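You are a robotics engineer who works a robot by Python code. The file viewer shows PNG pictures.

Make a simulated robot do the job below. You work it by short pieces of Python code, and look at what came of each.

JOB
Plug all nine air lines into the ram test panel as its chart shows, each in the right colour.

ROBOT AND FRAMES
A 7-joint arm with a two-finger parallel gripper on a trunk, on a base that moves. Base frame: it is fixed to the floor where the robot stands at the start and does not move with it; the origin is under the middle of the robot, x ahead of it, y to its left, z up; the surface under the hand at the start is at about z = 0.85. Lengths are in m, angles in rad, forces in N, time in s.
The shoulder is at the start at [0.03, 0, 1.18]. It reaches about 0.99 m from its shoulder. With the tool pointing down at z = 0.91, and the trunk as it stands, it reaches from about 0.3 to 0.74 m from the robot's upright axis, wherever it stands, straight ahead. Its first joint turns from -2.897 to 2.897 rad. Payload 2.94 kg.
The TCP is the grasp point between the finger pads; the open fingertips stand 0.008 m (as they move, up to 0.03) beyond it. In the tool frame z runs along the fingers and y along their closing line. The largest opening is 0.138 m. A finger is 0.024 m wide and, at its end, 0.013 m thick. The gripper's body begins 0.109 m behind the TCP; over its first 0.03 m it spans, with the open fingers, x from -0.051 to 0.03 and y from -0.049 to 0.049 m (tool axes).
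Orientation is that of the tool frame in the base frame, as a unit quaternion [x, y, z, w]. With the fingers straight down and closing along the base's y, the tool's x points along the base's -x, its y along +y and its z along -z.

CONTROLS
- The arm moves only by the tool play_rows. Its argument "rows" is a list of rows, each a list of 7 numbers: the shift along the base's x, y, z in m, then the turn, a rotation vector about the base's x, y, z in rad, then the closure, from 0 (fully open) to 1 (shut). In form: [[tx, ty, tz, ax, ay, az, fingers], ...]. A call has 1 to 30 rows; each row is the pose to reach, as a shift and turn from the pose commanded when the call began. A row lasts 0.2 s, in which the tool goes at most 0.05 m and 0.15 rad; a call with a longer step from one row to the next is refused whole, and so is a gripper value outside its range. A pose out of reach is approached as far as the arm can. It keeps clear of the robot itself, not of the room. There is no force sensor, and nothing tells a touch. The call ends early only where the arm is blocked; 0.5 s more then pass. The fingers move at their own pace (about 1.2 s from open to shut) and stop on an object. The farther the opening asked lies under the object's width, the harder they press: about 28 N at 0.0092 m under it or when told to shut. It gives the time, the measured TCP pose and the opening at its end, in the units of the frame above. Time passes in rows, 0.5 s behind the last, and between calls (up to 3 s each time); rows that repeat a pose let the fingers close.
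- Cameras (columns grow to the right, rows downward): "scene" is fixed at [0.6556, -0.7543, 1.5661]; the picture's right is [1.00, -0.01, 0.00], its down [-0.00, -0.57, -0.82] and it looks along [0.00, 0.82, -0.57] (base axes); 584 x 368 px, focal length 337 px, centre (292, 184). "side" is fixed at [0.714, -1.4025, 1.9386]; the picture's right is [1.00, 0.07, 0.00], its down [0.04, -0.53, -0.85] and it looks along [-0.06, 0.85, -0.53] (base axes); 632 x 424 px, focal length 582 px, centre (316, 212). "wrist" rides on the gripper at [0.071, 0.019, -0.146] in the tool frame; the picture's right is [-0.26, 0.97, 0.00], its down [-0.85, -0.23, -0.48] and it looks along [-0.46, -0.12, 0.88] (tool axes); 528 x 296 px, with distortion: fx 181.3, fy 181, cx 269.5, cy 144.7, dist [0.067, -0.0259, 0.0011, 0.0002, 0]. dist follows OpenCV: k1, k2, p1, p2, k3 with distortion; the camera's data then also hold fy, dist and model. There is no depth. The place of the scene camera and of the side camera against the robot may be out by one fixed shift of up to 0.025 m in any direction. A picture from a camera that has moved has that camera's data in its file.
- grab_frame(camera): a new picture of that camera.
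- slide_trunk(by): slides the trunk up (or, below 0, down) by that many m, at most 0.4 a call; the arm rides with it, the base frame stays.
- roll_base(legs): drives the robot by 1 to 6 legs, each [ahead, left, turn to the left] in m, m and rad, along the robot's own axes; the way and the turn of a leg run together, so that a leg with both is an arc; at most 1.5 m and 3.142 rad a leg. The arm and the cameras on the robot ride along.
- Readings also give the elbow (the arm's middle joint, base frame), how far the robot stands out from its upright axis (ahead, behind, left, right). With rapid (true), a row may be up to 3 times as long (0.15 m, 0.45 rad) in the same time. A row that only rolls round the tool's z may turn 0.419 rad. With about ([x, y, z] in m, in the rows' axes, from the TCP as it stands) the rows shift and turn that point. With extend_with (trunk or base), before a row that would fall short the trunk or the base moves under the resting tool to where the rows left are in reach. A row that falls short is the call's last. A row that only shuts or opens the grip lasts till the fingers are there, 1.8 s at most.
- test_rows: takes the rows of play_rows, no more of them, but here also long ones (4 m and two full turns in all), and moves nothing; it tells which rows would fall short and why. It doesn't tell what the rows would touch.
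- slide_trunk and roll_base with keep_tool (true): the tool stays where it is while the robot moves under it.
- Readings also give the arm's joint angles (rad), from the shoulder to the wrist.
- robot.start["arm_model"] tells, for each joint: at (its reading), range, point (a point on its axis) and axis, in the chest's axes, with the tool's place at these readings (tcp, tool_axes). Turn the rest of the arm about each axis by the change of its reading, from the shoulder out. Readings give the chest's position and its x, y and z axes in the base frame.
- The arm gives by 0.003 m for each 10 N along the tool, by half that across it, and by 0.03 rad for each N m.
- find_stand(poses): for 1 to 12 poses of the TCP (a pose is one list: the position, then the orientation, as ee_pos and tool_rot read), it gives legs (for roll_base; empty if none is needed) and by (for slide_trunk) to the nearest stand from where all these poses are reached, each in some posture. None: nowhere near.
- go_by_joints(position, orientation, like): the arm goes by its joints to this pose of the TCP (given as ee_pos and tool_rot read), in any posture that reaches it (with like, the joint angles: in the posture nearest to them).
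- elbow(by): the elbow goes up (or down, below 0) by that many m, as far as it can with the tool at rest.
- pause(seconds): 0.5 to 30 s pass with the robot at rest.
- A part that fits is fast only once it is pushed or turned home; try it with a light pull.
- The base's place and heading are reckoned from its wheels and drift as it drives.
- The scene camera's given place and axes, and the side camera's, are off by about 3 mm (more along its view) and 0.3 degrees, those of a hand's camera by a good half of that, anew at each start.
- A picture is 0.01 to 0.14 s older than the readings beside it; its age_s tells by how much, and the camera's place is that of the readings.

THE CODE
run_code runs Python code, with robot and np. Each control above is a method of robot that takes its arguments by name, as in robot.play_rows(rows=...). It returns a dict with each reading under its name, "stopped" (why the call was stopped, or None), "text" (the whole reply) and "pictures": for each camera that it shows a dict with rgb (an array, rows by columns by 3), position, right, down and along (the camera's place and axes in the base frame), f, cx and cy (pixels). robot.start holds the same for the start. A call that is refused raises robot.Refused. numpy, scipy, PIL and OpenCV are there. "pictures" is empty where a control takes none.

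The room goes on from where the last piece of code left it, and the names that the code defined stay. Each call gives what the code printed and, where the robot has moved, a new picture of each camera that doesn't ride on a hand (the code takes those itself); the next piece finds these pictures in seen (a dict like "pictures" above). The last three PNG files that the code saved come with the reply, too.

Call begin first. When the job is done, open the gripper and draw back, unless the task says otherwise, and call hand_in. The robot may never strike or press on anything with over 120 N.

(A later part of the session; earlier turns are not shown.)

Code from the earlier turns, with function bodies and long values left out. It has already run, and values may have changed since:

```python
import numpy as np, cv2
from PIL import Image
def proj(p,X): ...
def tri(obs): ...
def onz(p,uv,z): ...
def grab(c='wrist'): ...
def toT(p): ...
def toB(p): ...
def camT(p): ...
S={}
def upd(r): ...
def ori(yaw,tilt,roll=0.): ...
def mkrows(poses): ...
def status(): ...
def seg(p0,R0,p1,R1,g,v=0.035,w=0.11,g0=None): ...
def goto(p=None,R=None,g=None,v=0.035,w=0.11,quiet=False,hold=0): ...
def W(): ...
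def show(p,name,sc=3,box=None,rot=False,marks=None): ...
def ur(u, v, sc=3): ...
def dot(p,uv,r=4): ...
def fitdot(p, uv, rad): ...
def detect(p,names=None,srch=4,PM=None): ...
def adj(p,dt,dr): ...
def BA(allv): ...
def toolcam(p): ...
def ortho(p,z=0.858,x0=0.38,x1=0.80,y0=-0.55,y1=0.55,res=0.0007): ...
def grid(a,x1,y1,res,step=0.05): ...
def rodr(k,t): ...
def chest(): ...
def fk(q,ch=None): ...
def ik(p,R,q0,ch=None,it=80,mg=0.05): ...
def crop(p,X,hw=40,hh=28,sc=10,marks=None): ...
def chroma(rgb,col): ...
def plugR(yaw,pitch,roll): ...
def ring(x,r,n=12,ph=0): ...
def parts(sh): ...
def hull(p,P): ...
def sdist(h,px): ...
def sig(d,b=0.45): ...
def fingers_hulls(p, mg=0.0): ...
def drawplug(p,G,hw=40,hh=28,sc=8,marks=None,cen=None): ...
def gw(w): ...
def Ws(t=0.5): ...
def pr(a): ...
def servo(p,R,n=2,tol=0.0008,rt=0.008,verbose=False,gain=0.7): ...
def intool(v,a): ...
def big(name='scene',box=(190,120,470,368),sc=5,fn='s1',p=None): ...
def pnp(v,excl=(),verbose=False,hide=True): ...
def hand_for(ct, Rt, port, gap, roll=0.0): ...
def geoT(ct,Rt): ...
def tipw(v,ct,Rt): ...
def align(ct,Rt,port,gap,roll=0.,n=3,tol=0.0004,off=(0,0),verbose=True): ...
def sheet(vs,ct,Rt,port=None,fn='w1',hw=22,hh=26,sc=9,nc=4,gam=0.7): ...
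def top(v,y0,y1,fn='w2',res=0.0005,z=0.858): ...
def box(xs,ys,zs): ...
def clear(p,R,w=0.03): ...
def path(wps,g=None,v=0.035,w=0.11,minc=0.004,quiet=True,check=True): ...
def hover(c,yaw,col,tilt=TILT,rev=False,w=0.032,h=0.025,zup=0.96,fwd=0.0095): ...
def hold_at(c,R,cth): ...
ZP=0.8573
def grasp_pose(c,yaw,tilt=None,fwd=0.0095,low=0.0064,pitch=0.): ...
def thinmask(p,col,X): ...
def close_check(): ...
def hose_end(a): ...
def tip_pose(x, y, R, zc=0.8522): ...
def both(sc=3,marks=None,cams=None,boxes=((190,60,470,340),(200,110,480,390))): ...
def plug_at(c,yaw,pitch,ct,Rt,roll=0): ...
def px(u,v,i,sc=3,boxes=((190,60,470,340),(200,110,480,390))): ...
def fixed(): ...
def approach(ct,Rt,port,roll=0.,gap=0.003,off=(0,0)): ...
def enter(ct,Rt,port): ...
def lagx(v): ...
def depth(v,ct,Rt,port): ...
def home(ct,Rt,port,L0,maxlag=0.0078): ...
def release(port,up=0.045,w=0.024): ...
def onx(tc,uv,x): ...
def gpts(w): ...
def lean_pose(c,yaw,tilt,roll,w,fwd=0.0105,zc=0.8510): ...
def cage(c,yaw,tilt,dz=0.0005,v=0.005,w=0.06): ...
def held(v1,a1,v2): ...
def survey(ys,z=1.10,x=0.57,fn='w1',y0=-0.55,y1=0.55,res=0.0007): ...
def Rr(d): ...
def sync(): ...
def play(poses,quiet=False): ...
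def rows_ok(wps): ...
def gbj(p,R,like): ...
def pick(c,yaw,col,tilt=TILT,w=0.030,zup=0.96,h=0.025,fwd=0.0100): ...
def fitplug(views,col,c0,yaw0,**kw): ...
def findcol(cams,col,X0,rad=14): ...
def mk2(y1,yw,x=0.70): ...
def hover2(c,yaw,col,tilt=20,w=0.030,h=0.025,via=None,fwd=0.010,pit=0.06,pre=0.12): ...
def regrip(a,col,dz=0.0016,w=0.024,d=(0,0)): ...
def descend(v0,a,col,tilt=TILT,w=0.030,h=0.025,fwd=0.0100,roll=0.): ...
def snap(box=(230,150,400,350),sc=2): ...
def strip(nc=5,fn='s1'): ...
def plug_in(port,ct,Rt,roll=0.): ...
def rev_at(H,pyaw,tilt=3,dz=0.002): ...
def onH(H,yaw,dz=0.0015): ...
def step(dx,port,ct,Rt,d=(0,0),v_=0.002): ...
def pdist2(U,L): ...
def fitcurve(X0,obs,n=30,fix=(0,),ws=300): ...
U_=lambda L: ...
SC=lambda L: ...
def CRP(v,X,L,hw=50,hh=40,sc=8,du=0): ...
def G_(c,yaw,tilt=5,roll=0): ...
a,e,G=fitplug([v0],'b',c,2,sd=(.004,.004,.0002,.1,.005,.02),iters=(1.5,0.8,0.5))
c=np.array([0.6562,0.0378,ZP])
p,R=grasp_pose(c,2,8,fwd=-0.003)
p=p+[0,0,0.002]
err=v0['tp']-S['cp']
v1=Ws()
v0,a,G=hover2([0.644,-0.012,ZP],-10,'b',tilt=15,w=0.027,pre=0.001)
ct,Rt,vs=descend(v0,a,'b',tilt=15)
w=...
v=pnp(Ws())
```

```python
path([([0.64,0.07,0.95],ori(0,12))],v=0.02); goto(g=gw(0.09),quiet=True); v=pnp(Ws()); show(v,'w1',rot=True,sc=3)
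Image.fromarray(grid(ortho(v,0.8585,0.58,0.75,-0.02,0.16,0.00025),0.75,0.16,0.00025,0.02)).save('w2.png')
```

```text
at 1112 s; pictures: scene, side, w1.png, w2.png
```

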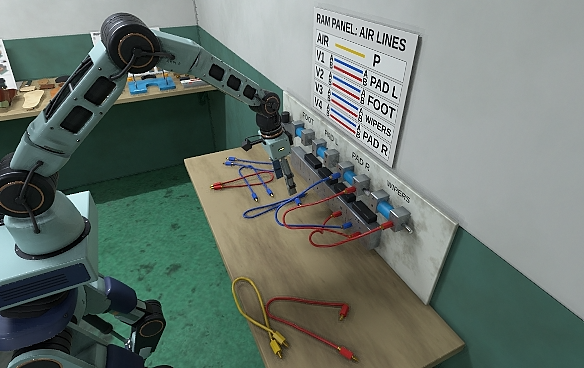

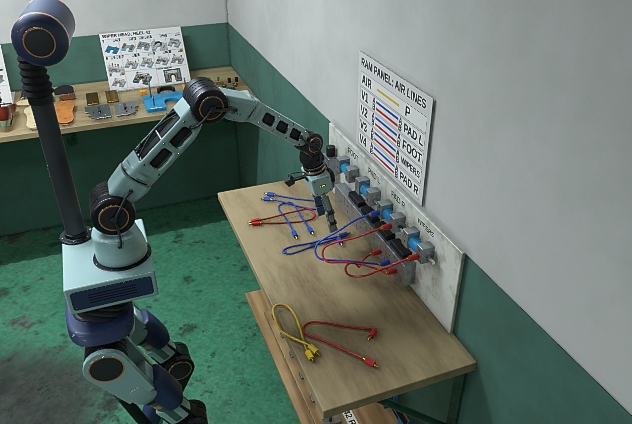

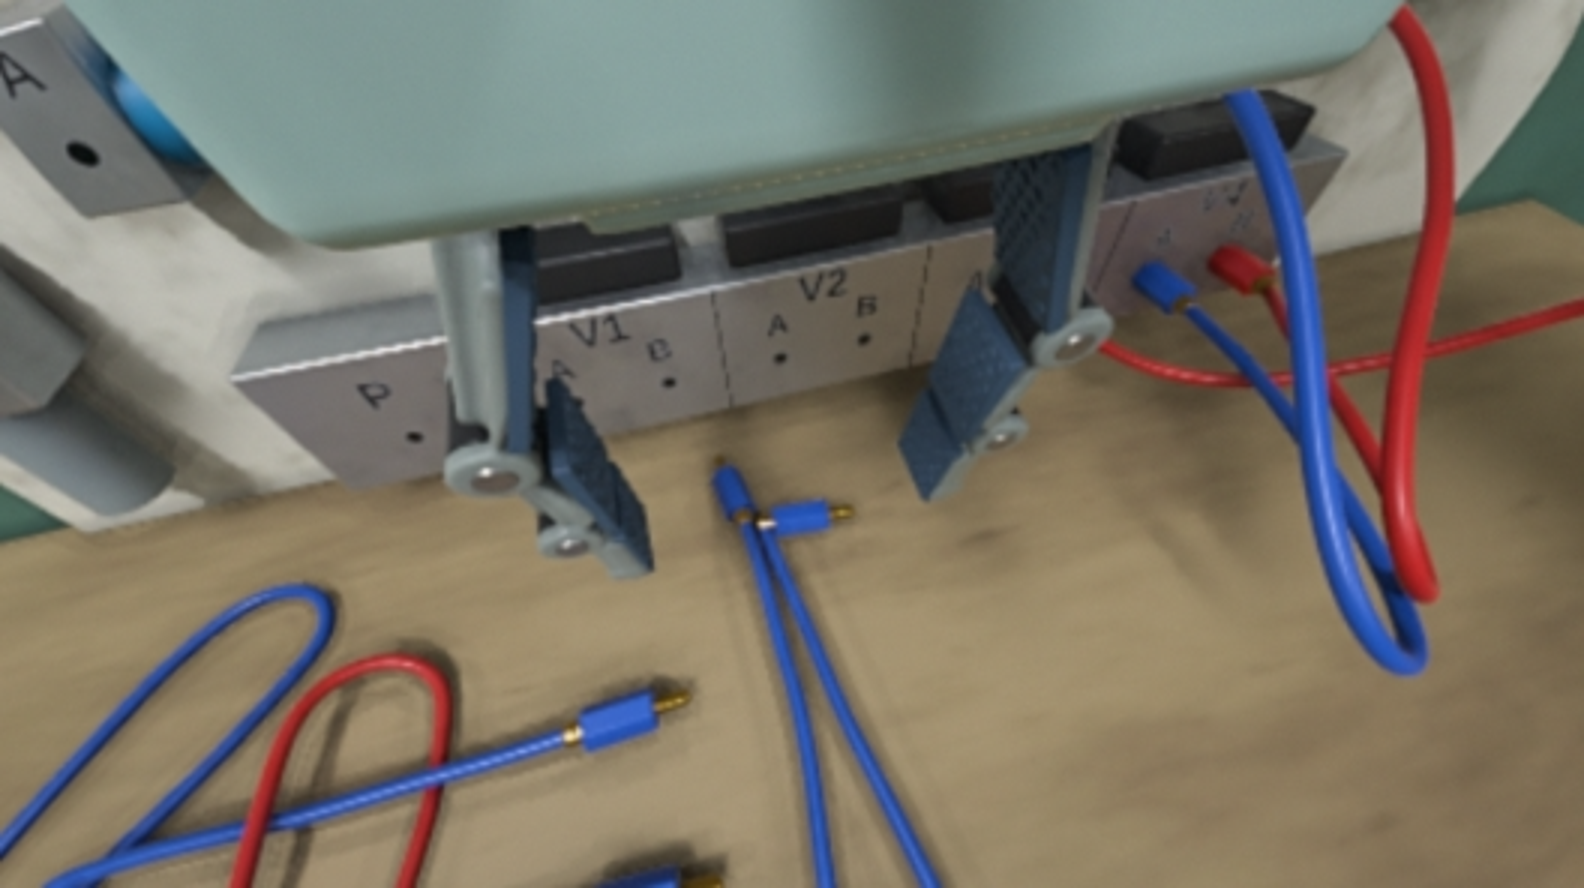

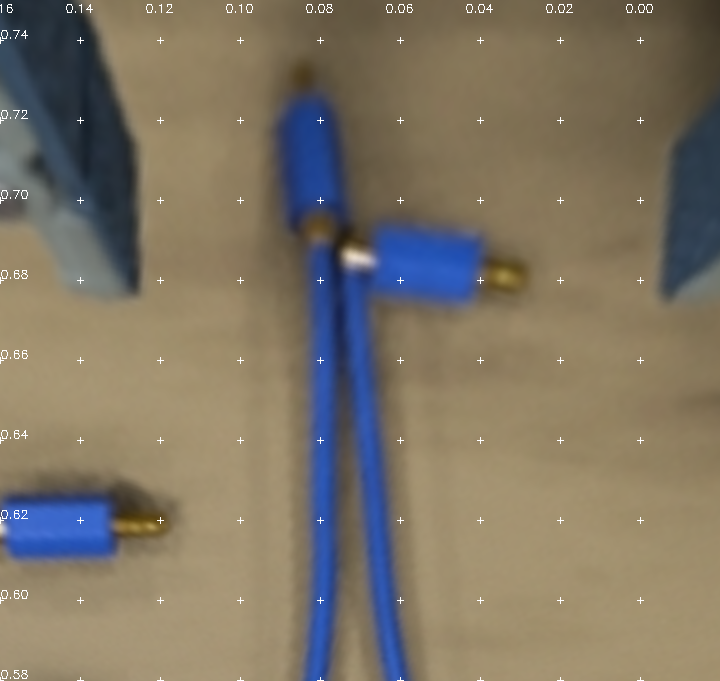

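```python
goto(g=gw(0.026),quiet=True); c=np.array([0.6835,0.053,ZP]); p,R=grasp_pose(c,-93,3,fwd=0.017); print(clear(p,R,0.026))
path([([0.66,0.07,0.95],ori(-50,5)),(p+[0,0,0.05],R),(p+[0,0,0.022],R)],v=0.02); v0=Ws()
a,e,G=fitplug([v0],'b',c,-97,sd=(.004,.004,.0002,.1,.005,.02),iters=(1.5,0.8,0.5)); print(pr(a),e); i0=drawplug(v0,G,45,40,6)
assert np.linalg.norm(a[:2]-c[:2])<0.005
p,R=grasp_pose(a[:3],-93,3,fwd=0.017); p=p+[0,0,0.0006]; err=v0['tp']-S['cp']
path([(p-err+[0,0,0.012],R),(p-err+[0,0,0.0005],R)],v=0.01,minc=0.001); v1=servo(p,R,n=1); print(status(),(v1['tp']+v1['tR']@[.012,0,.03])[2])
v2=close_check(); ct,Rt=held(v1,a,v2); print(ct)
w=[onH((0.683,0.066),-93),onH((0.676,0.04),-55),onH((0.668,0.022),-8),onH((0.668,0.022),-8,0.0005)]
print([clear(p,R,0.03) for p,R in w]); path(w,v=0.006,w=0.06,minc=0.001); goto(g=gw(0.03),quiet=True); path([(S['cp']+[-0.005,0,0.03],None)],v=0.008)
v=Ws(); show(v,'w2',rot=True,sc=3); Image.fromarray(np.hstack([i0,crop(v2,c,45,40,6)])).save('w1.png')
```

```text
(0.0141, 'body')
c=[0.6842 0.0553 0.8573] ypr=[-94.7  -0.    0.2] 0.2424377286846679
t=1120.0 p=[0.6857 0.0519 0.8826] err_mm=[ 3.2 -1.1  1.8] roterr=[-0.001  0.001 -0.003] w=0.0266 q=[-0.18  1.1  -0.18  0.98  0.12  1.08  1.67] 0.8520982181993296
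closed t=1122.1 p=[0.6857 0.0519 0.8825] err_mm=[ 3.2 -1.1  1.7] roterr=[-0.001  0.001 -0.003] w=0.0158 q=[-0.18  1.1  -0.18  0.98  0.12  1.08  1.67]
[0.0057 0.0008 0.0251]
[(0.0166, 'body'), (0.0048, 'body'), (0.0083, 'mod'), (0.0083, 'mod')]
at 1131 s; pictures: scene, side, w2.png, w1.png
```

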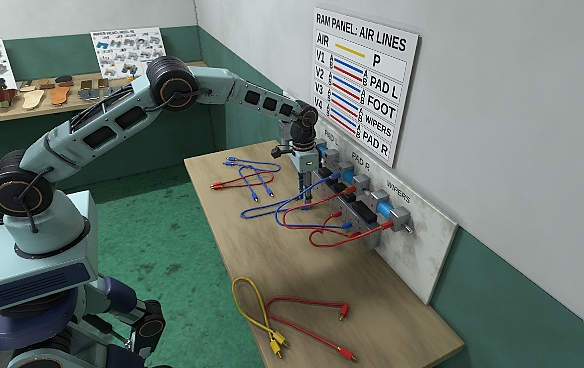

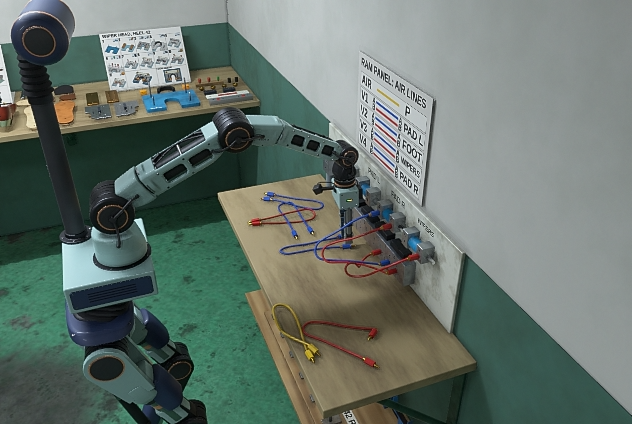

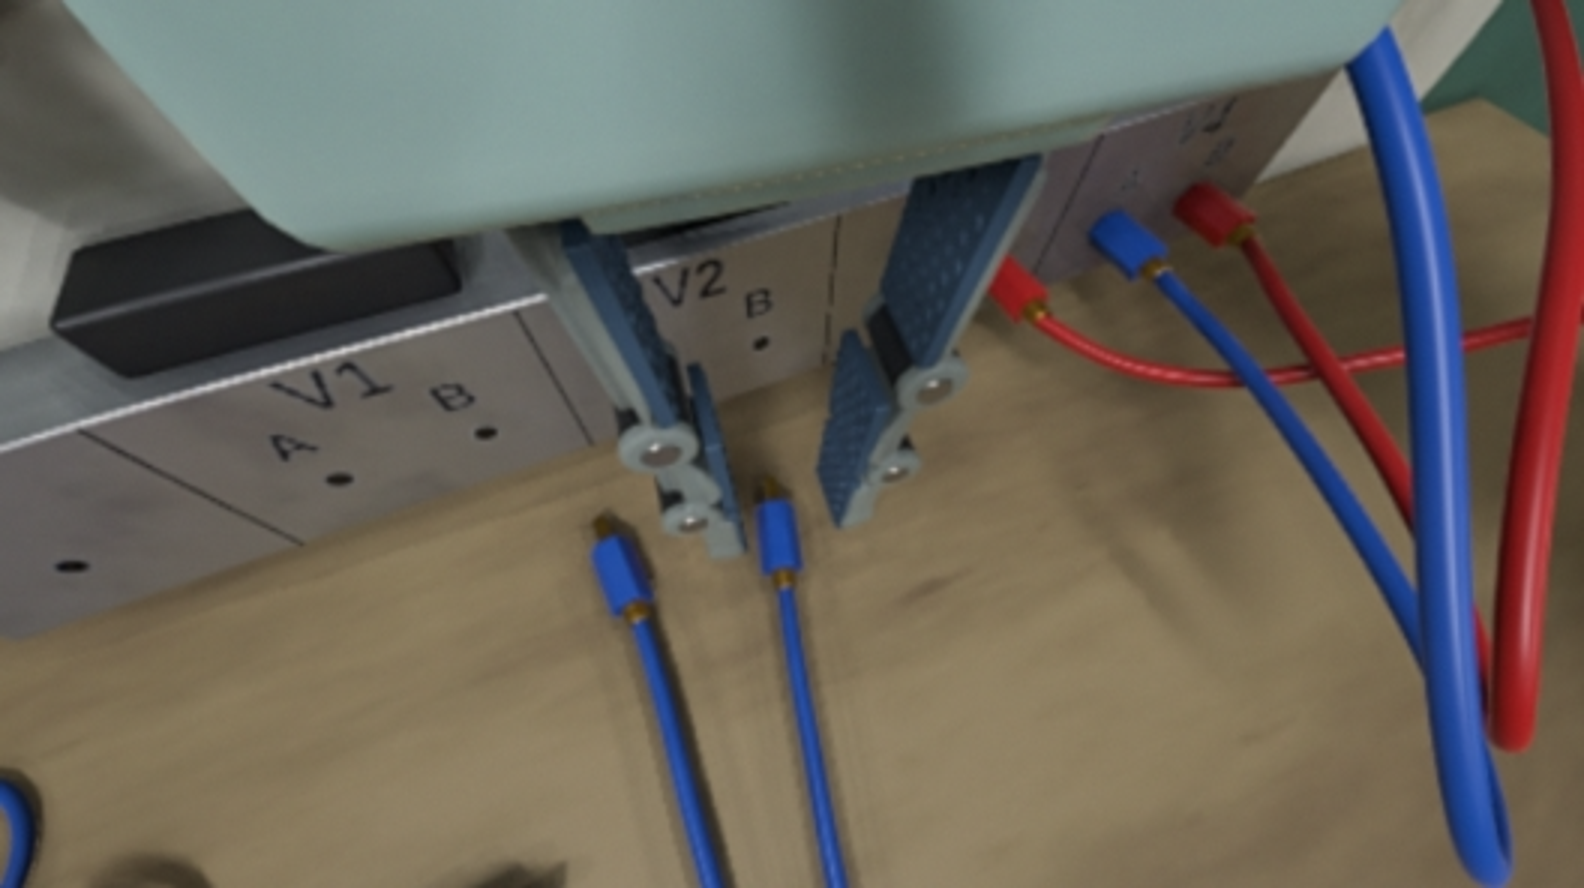

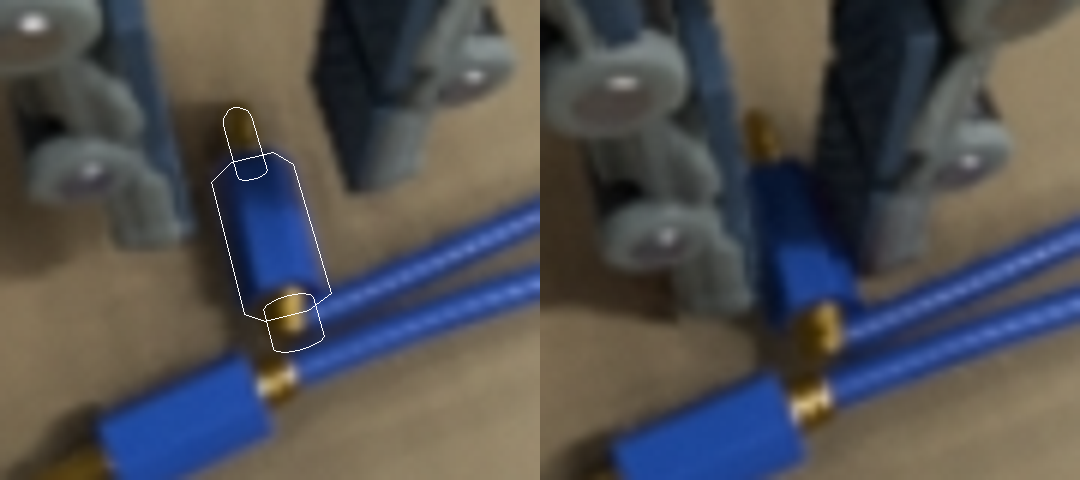

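```python
import inspect
names=['ori','goto','path','rows_ok','gbj','gw','status','Ws','pnp','servo','show','crop','drawplug','sheet','fitplug','grasp_pose','clear','hover2','descend','pick','regrip','close_check','held','plug_at','onH','rev_at','tip_pose','approach','lagx','enter','step','home','plug_in','release','survey','top','fixed','both','snap','strip','fitcurve','G_','onz','proj','ur','tri']
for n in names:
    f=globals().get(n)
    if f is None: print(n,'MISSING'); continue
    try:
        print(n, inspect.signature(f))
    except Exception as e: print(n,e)
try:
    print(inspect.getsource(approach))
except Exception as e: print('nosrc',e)
status()
both()
```

```text
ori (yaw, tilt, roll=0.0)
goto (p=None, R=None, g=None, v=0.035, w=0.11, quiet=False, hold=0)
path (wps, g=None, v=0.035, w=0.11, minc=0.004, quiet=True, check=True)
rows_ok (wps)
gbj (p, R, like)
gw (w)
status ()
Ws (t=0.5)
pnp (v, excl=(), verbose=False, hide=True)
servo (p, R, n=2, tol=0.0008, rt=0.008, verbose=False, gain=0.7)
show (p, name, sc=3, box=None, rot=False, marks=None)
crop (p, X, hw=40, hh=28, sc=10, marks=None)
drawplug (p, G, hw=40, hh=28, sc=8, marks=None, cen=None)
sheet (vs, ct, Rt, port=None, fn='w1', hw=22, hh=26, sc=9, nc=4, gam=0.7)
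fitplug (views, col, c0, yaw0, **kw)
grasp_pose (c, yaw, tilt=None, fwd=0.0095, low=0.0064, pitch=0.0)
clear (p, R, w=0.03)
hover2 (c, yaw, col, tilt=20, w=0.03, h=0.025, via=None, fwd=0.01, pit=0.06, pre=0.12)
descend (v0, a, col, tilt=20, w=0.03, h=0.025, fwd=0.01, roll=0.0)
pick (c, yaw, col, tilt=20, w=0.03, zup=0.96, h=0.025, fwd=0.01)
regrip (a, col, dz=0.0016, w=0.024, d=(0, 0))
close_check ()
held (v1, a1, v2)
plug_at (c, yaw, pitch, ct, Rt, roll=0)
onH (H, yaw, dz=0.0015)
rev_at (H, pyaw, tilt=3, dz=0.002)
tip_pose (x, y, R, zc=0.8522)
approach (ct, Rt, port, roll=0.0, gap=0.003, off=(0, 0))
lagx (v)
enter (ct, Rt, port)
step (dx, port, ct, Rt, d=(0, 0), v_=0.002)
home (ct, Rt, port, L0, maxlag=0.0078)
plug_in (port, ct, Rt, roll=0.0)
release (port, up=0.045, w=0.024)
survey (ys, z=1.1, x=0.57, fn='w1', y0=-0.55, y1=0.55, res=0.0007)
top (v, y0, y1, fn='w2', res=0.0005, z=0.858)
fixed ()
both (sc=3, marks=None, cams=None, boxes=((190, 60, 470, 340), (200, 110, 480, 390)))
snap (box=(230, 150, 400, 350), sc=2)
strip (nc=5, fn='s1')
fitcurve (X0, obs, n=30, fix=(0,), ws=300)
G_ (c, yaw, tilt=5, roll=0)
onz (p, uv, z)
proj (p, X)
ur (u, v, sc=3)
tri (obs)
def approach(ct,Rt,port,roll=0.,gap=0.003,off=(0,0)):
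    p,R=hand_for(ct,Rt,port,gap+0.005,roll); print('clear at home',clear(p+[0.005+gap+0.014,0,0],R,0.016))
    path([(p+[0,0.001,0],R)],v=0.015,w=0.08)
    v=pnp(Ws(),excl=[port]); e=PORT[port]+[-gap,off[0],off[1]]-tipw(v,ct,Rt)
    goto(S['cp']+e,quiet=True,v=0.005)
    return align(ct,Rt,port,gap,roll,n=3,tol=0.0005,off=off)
at 1131 s; pictures: none, as the robot has not moved
```

```python
Image.fromarray(both()).save('s1.png')
v=pnp(Ws(),hide=False); show(v,'w1',rot=True,sc=3); print(status())
```

```text
t=1131.1 p=[0.6895 0.016  0.9131] err_mm=[ 2.5 -1.8 -0.1] roterr=[-0.004 -0.001 -0.003] w=0.0297 q=[ 0.05  1.01  0.16  1.07 -0.18  1.02  0.26]
at 1131 s; pictures: scene, side, s1.png, w1.png
```

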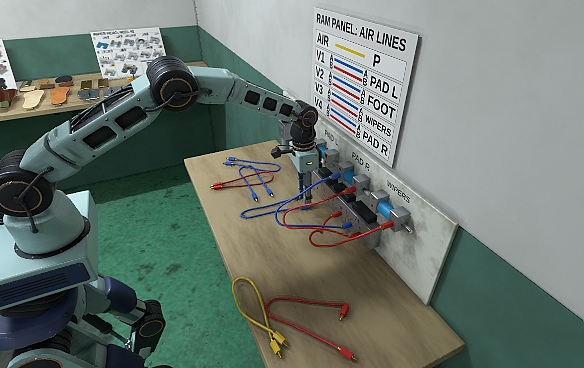

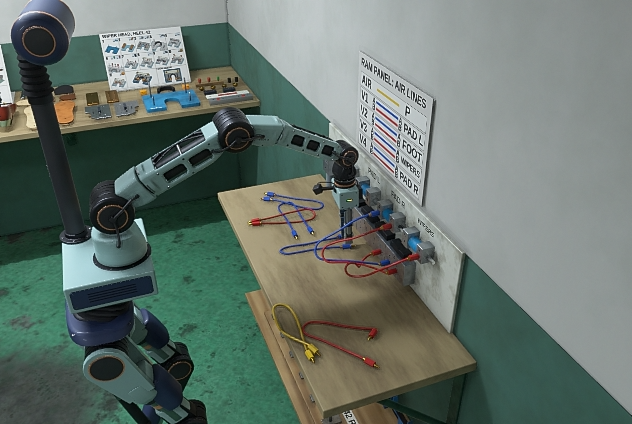

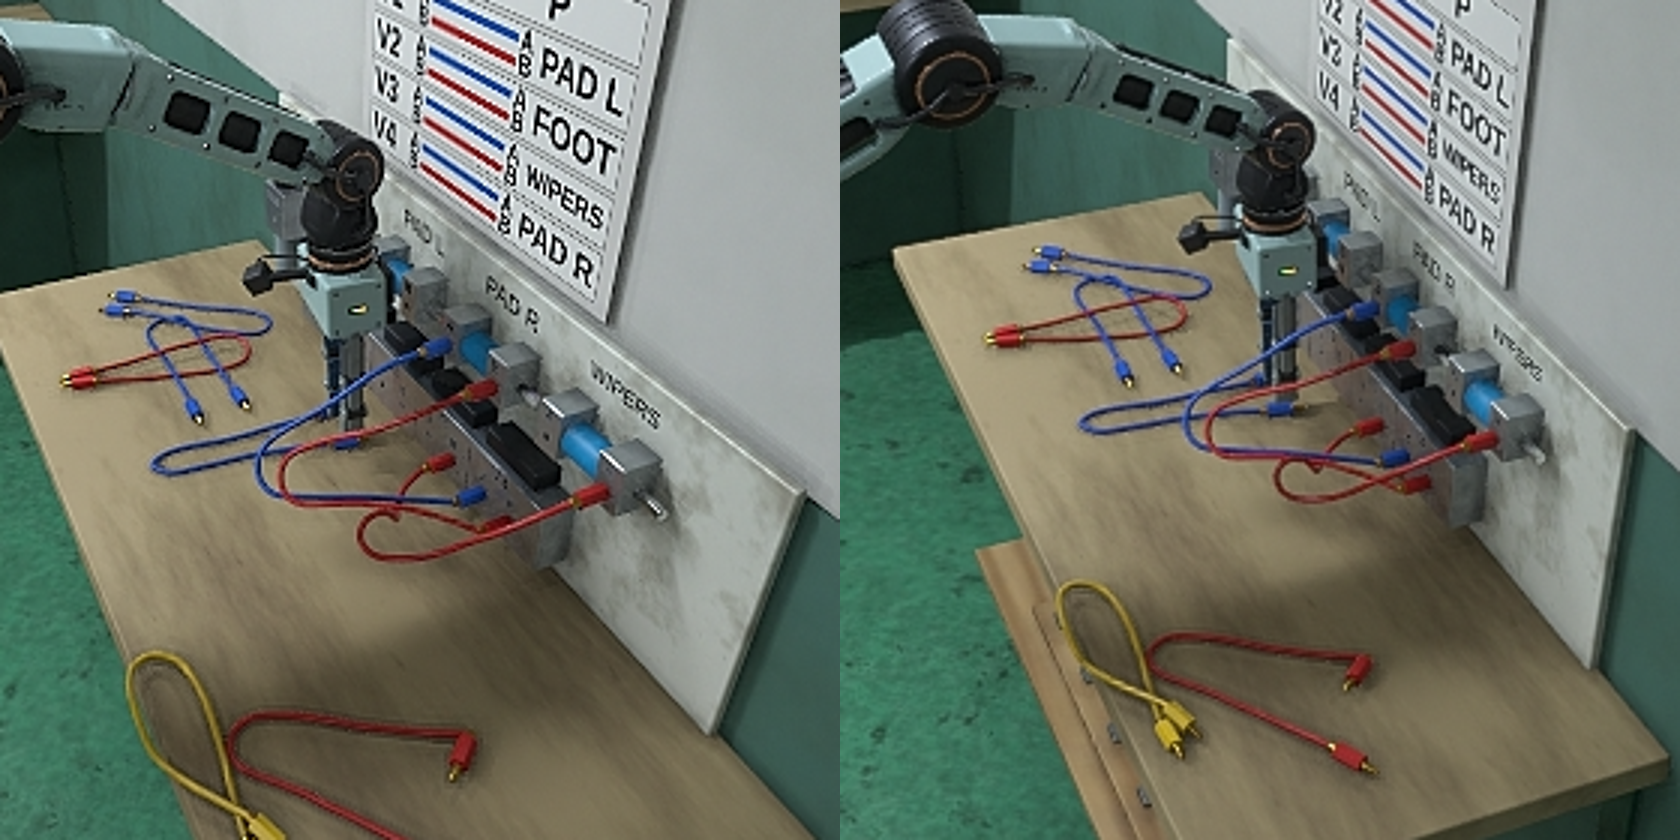

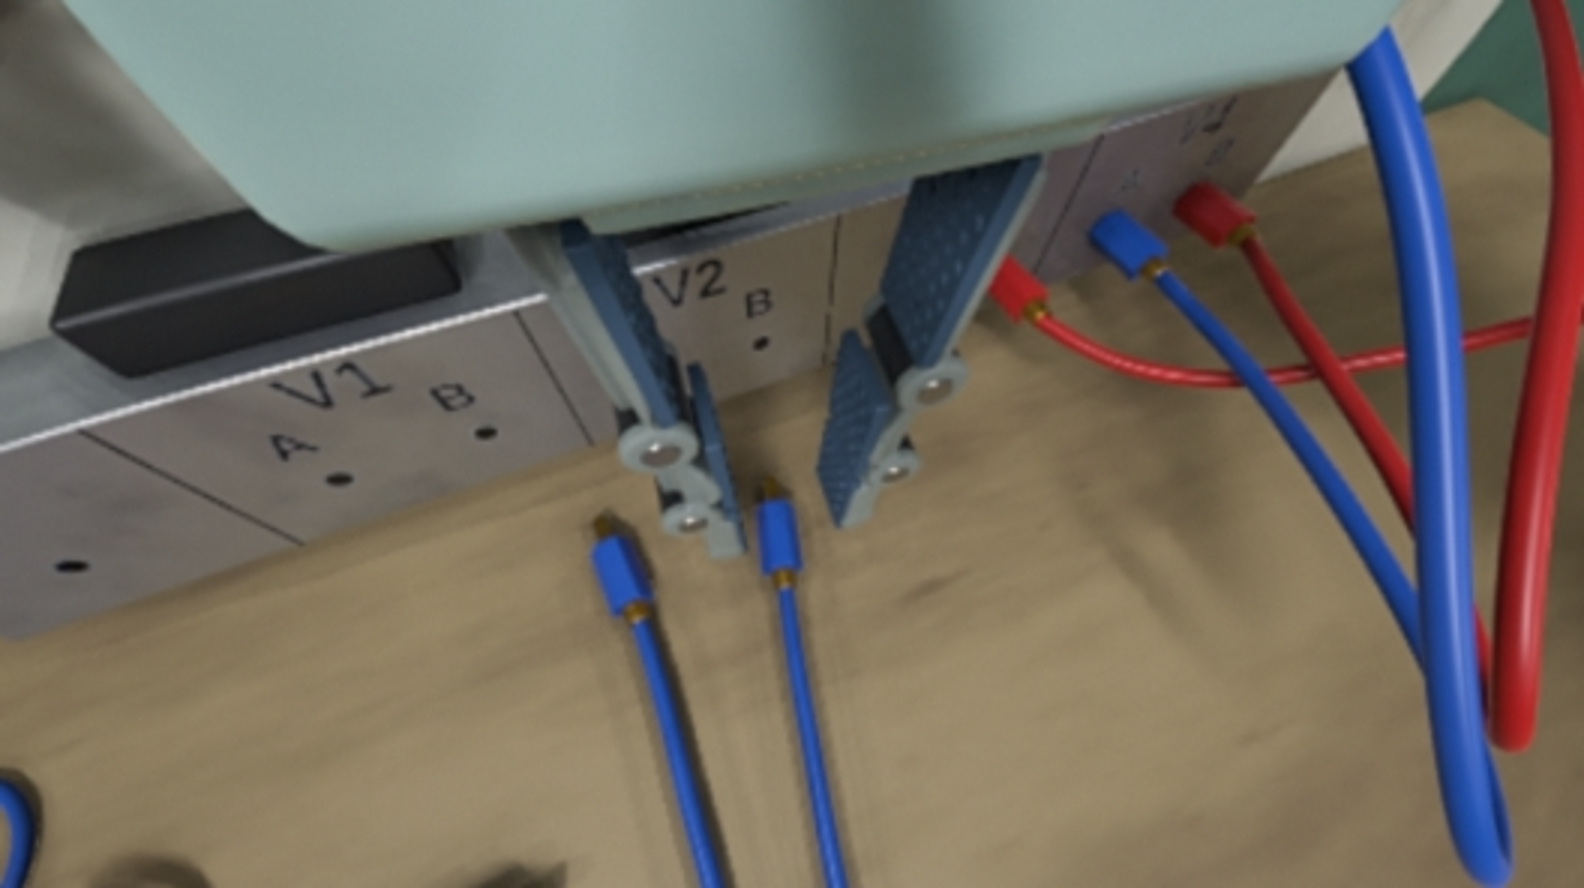

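```python
v0,a,G=hover2([0.688,0.020,ZP],-12,'b',tilt=20,pre=0.001)
```

```text
clear at grasp (0.0334, 'kn')
c=[0.6924 0.0179 0.8573] ypr=[-15.5  -0.    0. ] 0.065 t=1133.2 p=[0.6787 0.0202 0.9084] err_mm=[ 1.9 -2.2  0.2] roterr=[-0.002  0.002 -0.003] w=0.0297 q=[-0.05  0.81  0.03  1.53 -0.25  0.48  0.49]
at 1133 s; pictures: scene, side, w1.png, w2.png
```

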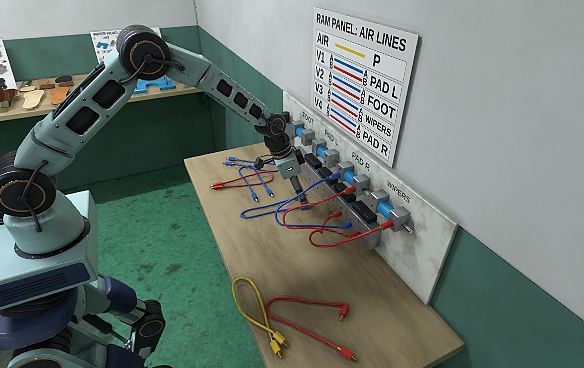

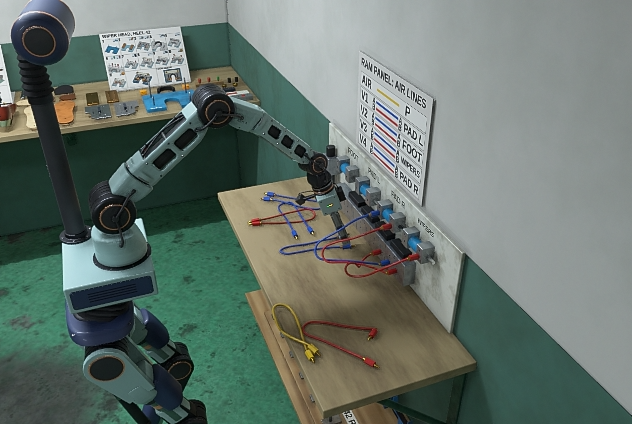

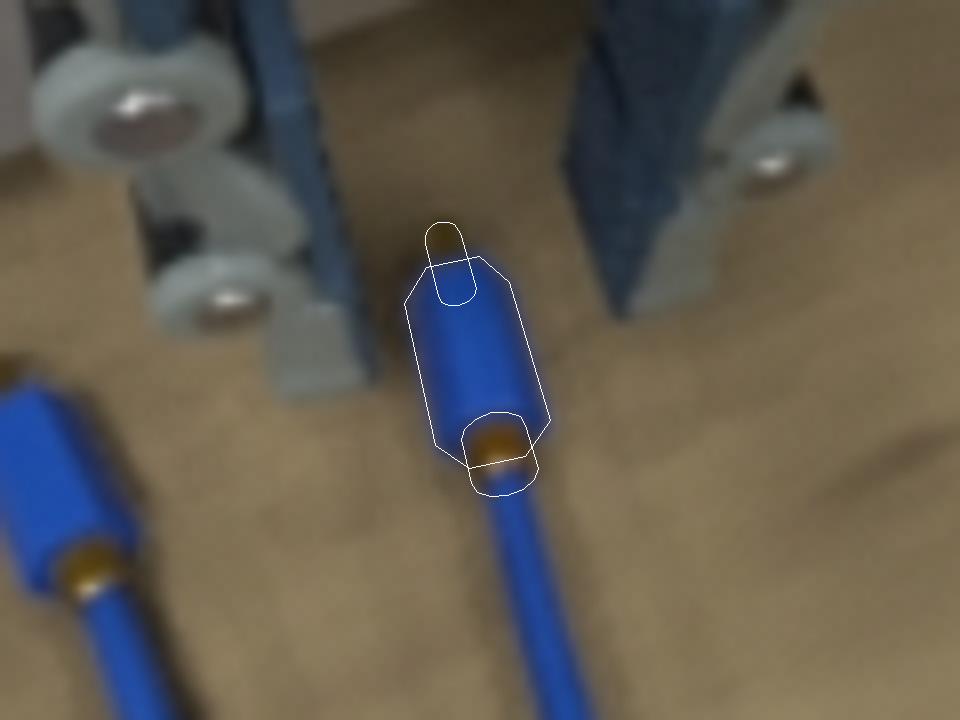

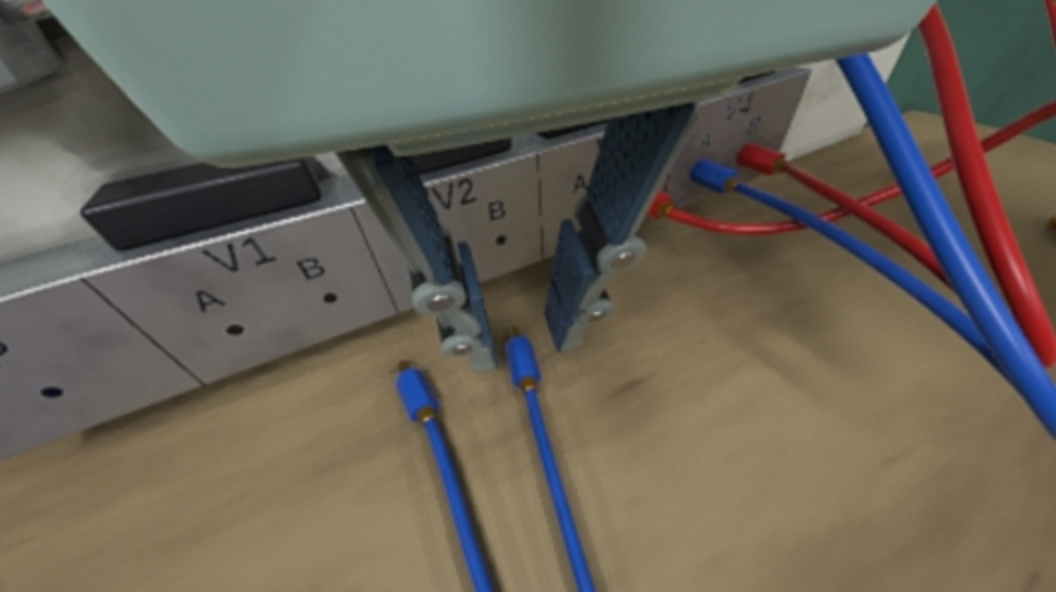

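```python
ct,Rt,vs=descend(v0,a,'b',20)
print(ct)
sheet(vs,ct,Rt)
v=vs[-1]; top(v,-0.2,0.25);
```

```text
low c=[0.6923 0.0188 0.8573] ypr=[-16.   -0.    0.1] 0.094 corner z 0.851 [-0.0018 -0.0002  0.0285]
closed t=1138.3 p=[0.6811 0.0227 0.8826] err_mm=[ 1.9 -0.4  0.6] roterr=[-0.001 -0.002  0.   ] w=0.0158 q=[-0.1   0.86 -0.02  1.52 -0.25  0.44  0.57]
[-0.0018  0.0008  0.0285]
at 1138 s; pictures: scene, side, w1.png, w2.png
```

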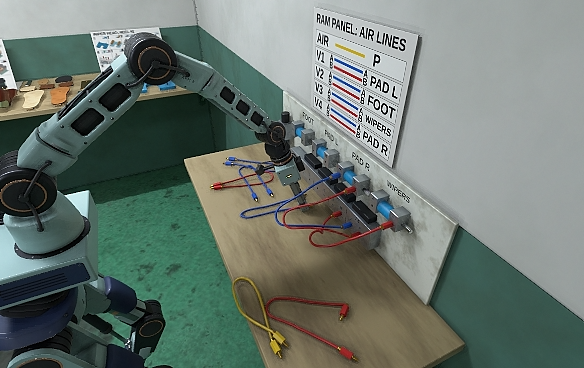

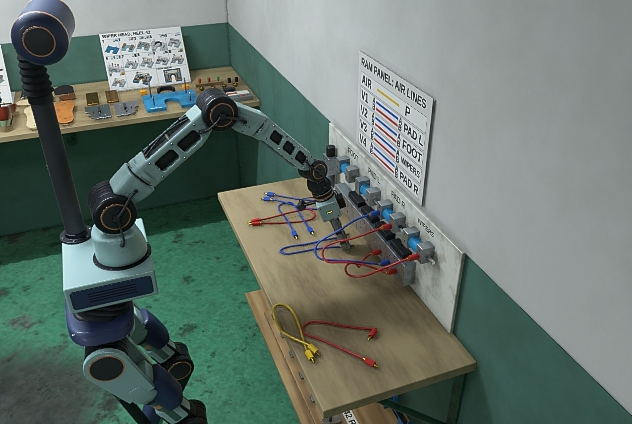

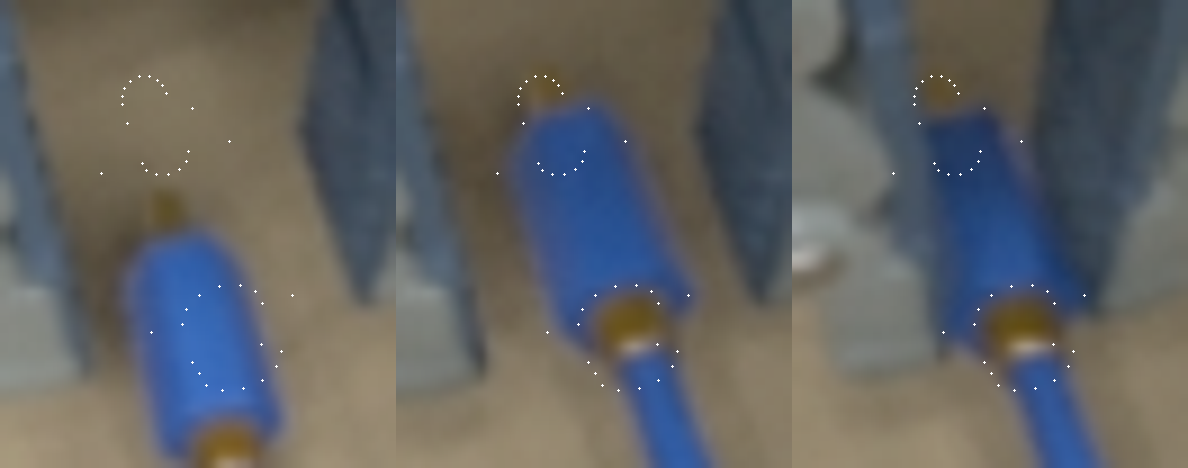

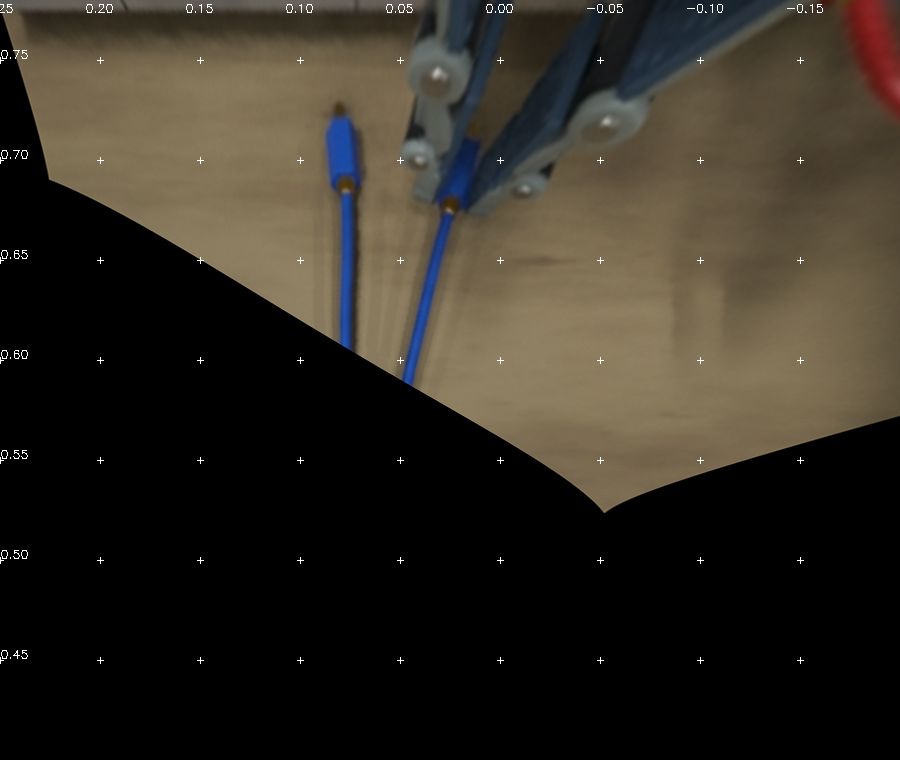

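```python
goto(S['cp']+[0,0,0.003],quiet=True); va=Ws(); print(status())
path([plug_at([0.685,0.012,0.875],-8,0,ct,Rt)],v=0.01); vb=Ws(); print(status())
sheet([vs[-1],va,vb],ct,Rt);
```

```text
t=1139.3 p=[0.6808 0.0221 0.8854] err_mm=[ 1.6 -1.1  0.4] roterr=[-0.001 -0.002  0.   ] w=0.0158 q=[-0.1   0.86 -0.02  1.52 -0.25  0.44  0.57]
t=1140.8 p=[0.6765 0.0108 0.9036] err_mm=[ 3.2 -2.   2.6] roterr=[ 0.001 -0.002 -0.004] w=0.0158 q=[ 0.    0.81  0.07  1.57 -0.27  0.43  0.41]
at 1141 s; pictures: scene, side, w1.png
```

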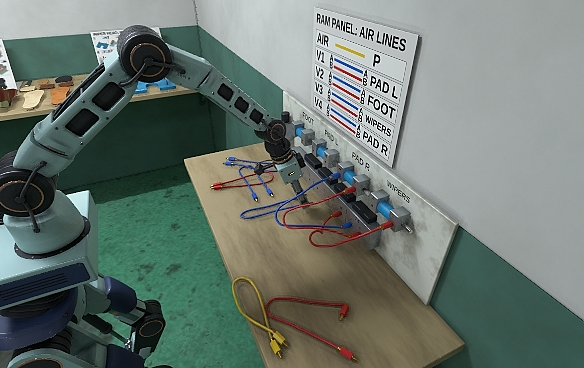

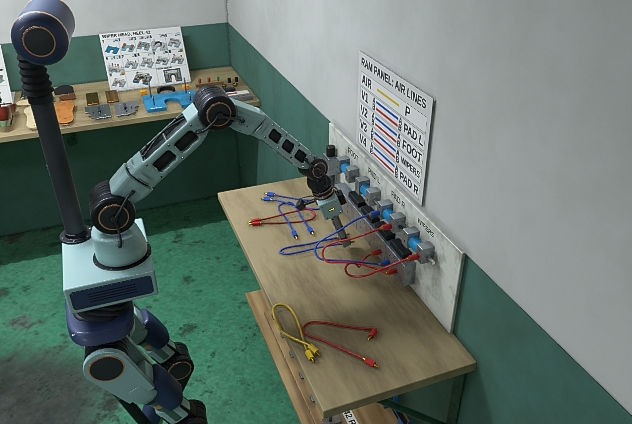

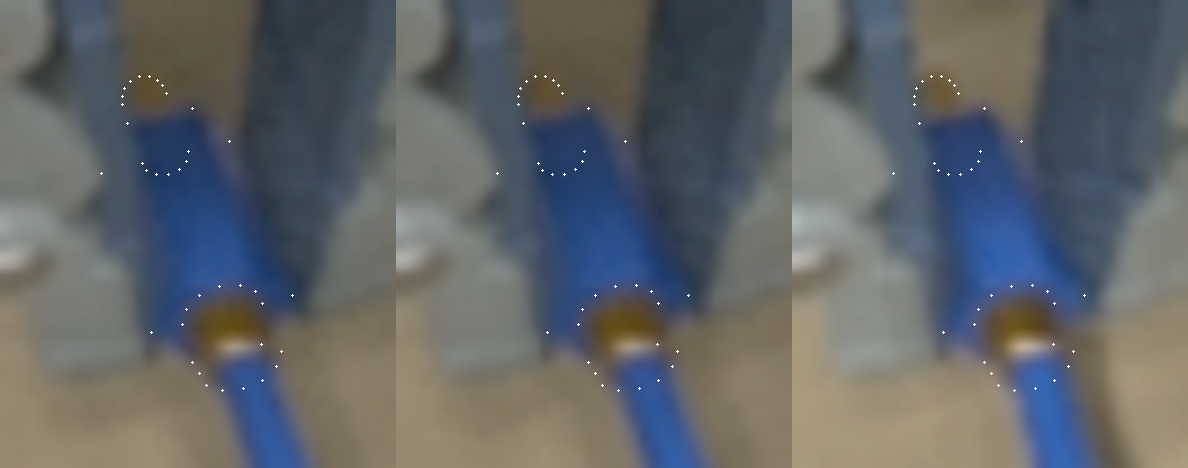

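```python
path([plug_at([0.70,0.0,0.9017],0,0,ct,Rt,-16), plug_at([0.708,-0.05,0.9017],0,0,ct,Rt,-16)],v=0.015,w=0.08)
v=approach(ct,Rt,'V3A',-16); L0=lagx(v); print(status())
sheet([v],ct,Rt,'V3A',sc=12); show(v,'w2',rot=True,sc=2);
```

```text
clear at home (0.0025, 'tip')
   align 5 [-0.15  0.27 -0.24] [-0.003  0.002  0.003]
t=1145.1 p=[ 0.7081 -0.0494  0.9255] err_mm=[ 1.4 -1.3 -0.1] roterr=[ 0.001 -0.001 -0.003] w=0.0158 q=[-0.07  0.85 -0.05  1.42 -0.46  0.56  0.35]
at 1145 s; pictures: scene, side, w1.png, w2.png
```

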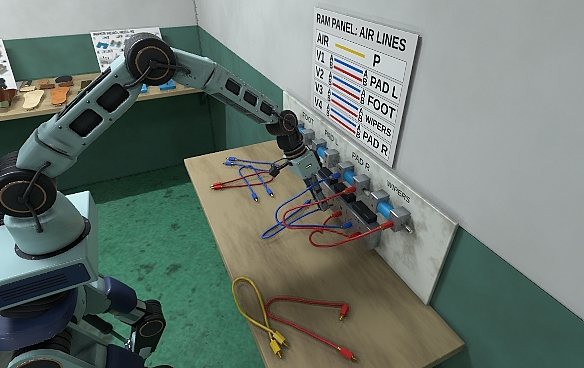

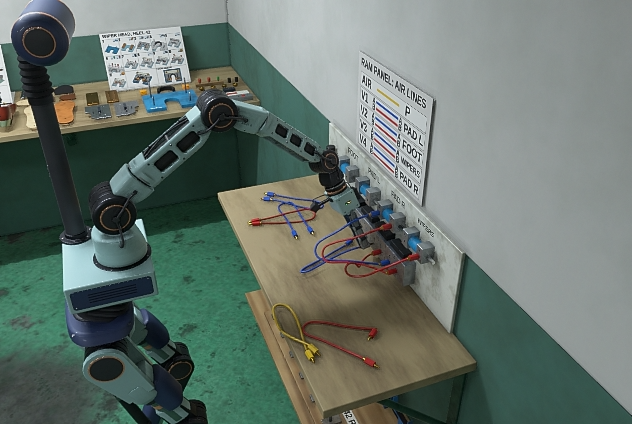

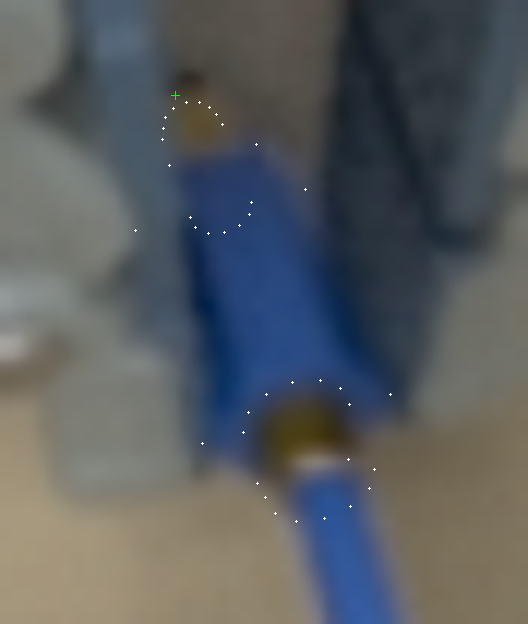

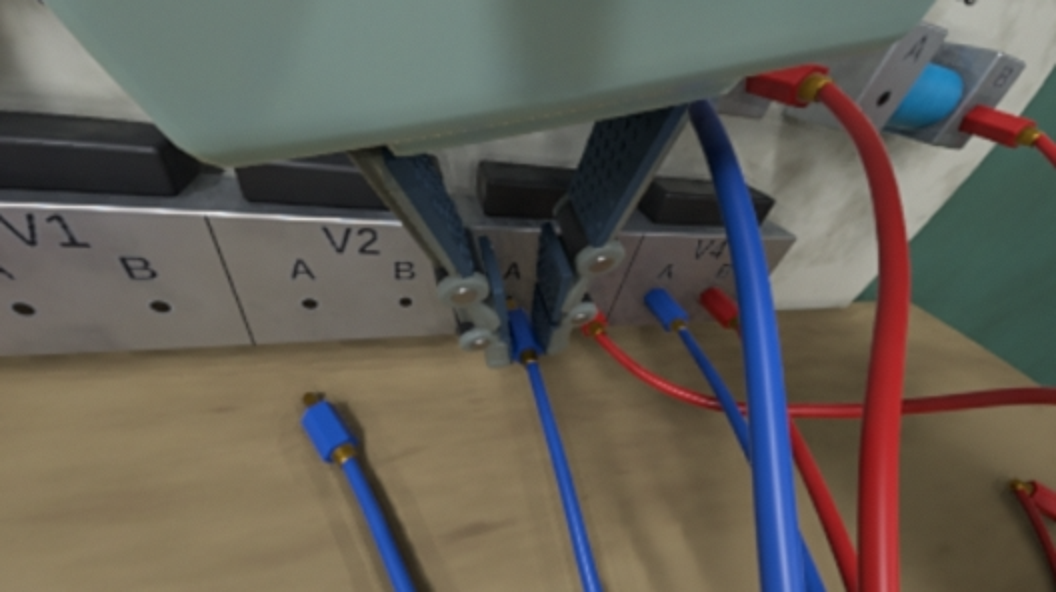

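```python
port='V3A'; vs=[v]+enter(ct,Rt,port)
if depth(vs[-1],ct,Rt,port)>0.002:
    vs2,d1,d2=home(ct,Rt,port,L0); vs+=vs2[-1:]
sheet(vs,ct,Rt,port);
```

```text
step 5 tip-port [1.1 0.3 0.1] lag [ 1.7 -1.5  1.3] rot [ 0.003 -0.002 -0.003] w 0.0158
   step 4 tip-port [ 4.   0.1 -0.6] lag [ 1.1 -1.7  0.6] rot [ 0.002 -0.    -0.005] w 0.0158
   step 4 tip-port [ 6.8 -0.  -0.6] lag [ 1.4 -1.8  0.7] rot [ 0.003 -0.001 -0.003] w 0.0158
   step 4 tip-port [ 8.  -0.1 -0.6] lag [ 0.3 -1.8  0.9] rot [ 0.002  0.005 -0.005] w 0.0158
   step 4 tip-port [ 9.2 -0.  -0.6] lag [-1.  -1.6  0.9] rot [ 0.002  0.007 -0.006] w 0.0158
   step 4 tip-port [10.2 -0.1 -0.6] lag [-2.4 -1.7  1. ] rot [ 0.002  0.009 -0.006] w 0.0158
   step 4 tip-port [14.1 -0.  -0.6] lag [-1.2 -1.7  0.9] rot [ 0.001  0.005 -0.007] w 0.0158
   step 4 tip-port [14.4 -0.1 -0.6] lag [-3.2 -1.7  1.1] rot [ 0.001  0.012 -0.007] w 0.0158
   step 4 tip-port [14.4 -0.1 -0.7] lag [-5.5 -1.7  1.2] rot [ 0.001  0.016 -0.007] w 0.0158
   step 4 tip-port [14.5 -0.3 -0.9] lag [-7.7 -1.8  1.2] rot [ 0.001  0.024 -0.01 ] w 0.0158
   step 4 tip-port [14.6 -0.1 -0.3] lag [ 3.  -1.9  0.8] rot [ 0.003 -0.003 -0.003] w 0.0158
depth pushed 14.5, pulled 14.6, pull lag 1.3
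at 1159 s; pictures: scene, side, w1.png
```

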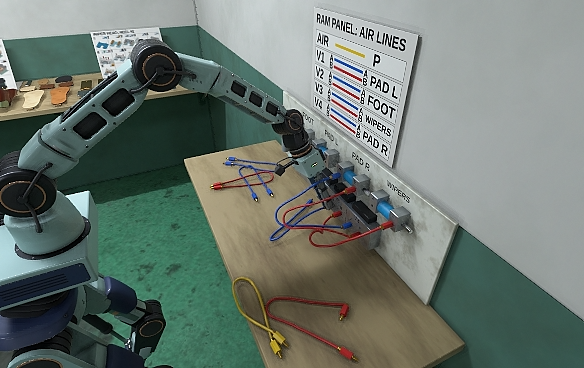

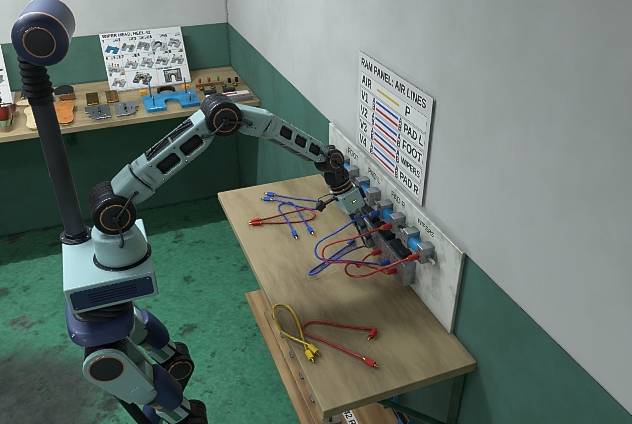

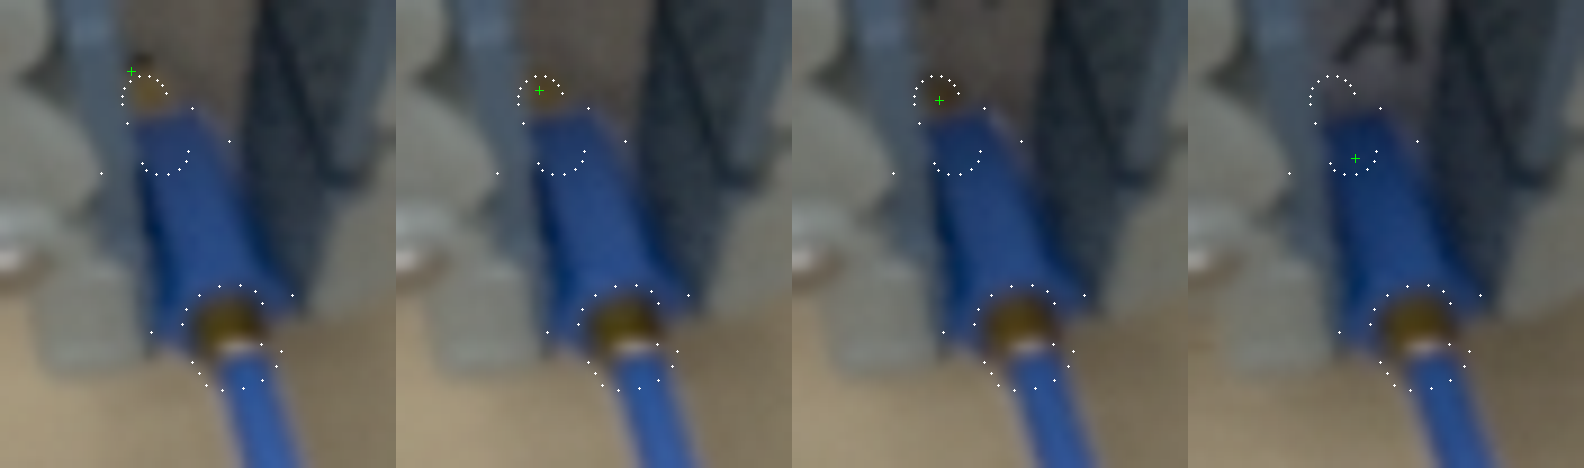

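```python
release('V3A')
path([([0.66,0.03,0.98],ori(0,15,-5)),([0.63,0.06,1.02],ori(0,5))],v=0.025)
v=pnp(Ws(),hide=False); show(v,'w1',rot=True,sc=3); top(v,-0.2,0.3); Image.fromarray(both()).save('s1.png')
```

```text
at 1163 s; pictures: scene, side, w1.png, w2.png, s1.png
```

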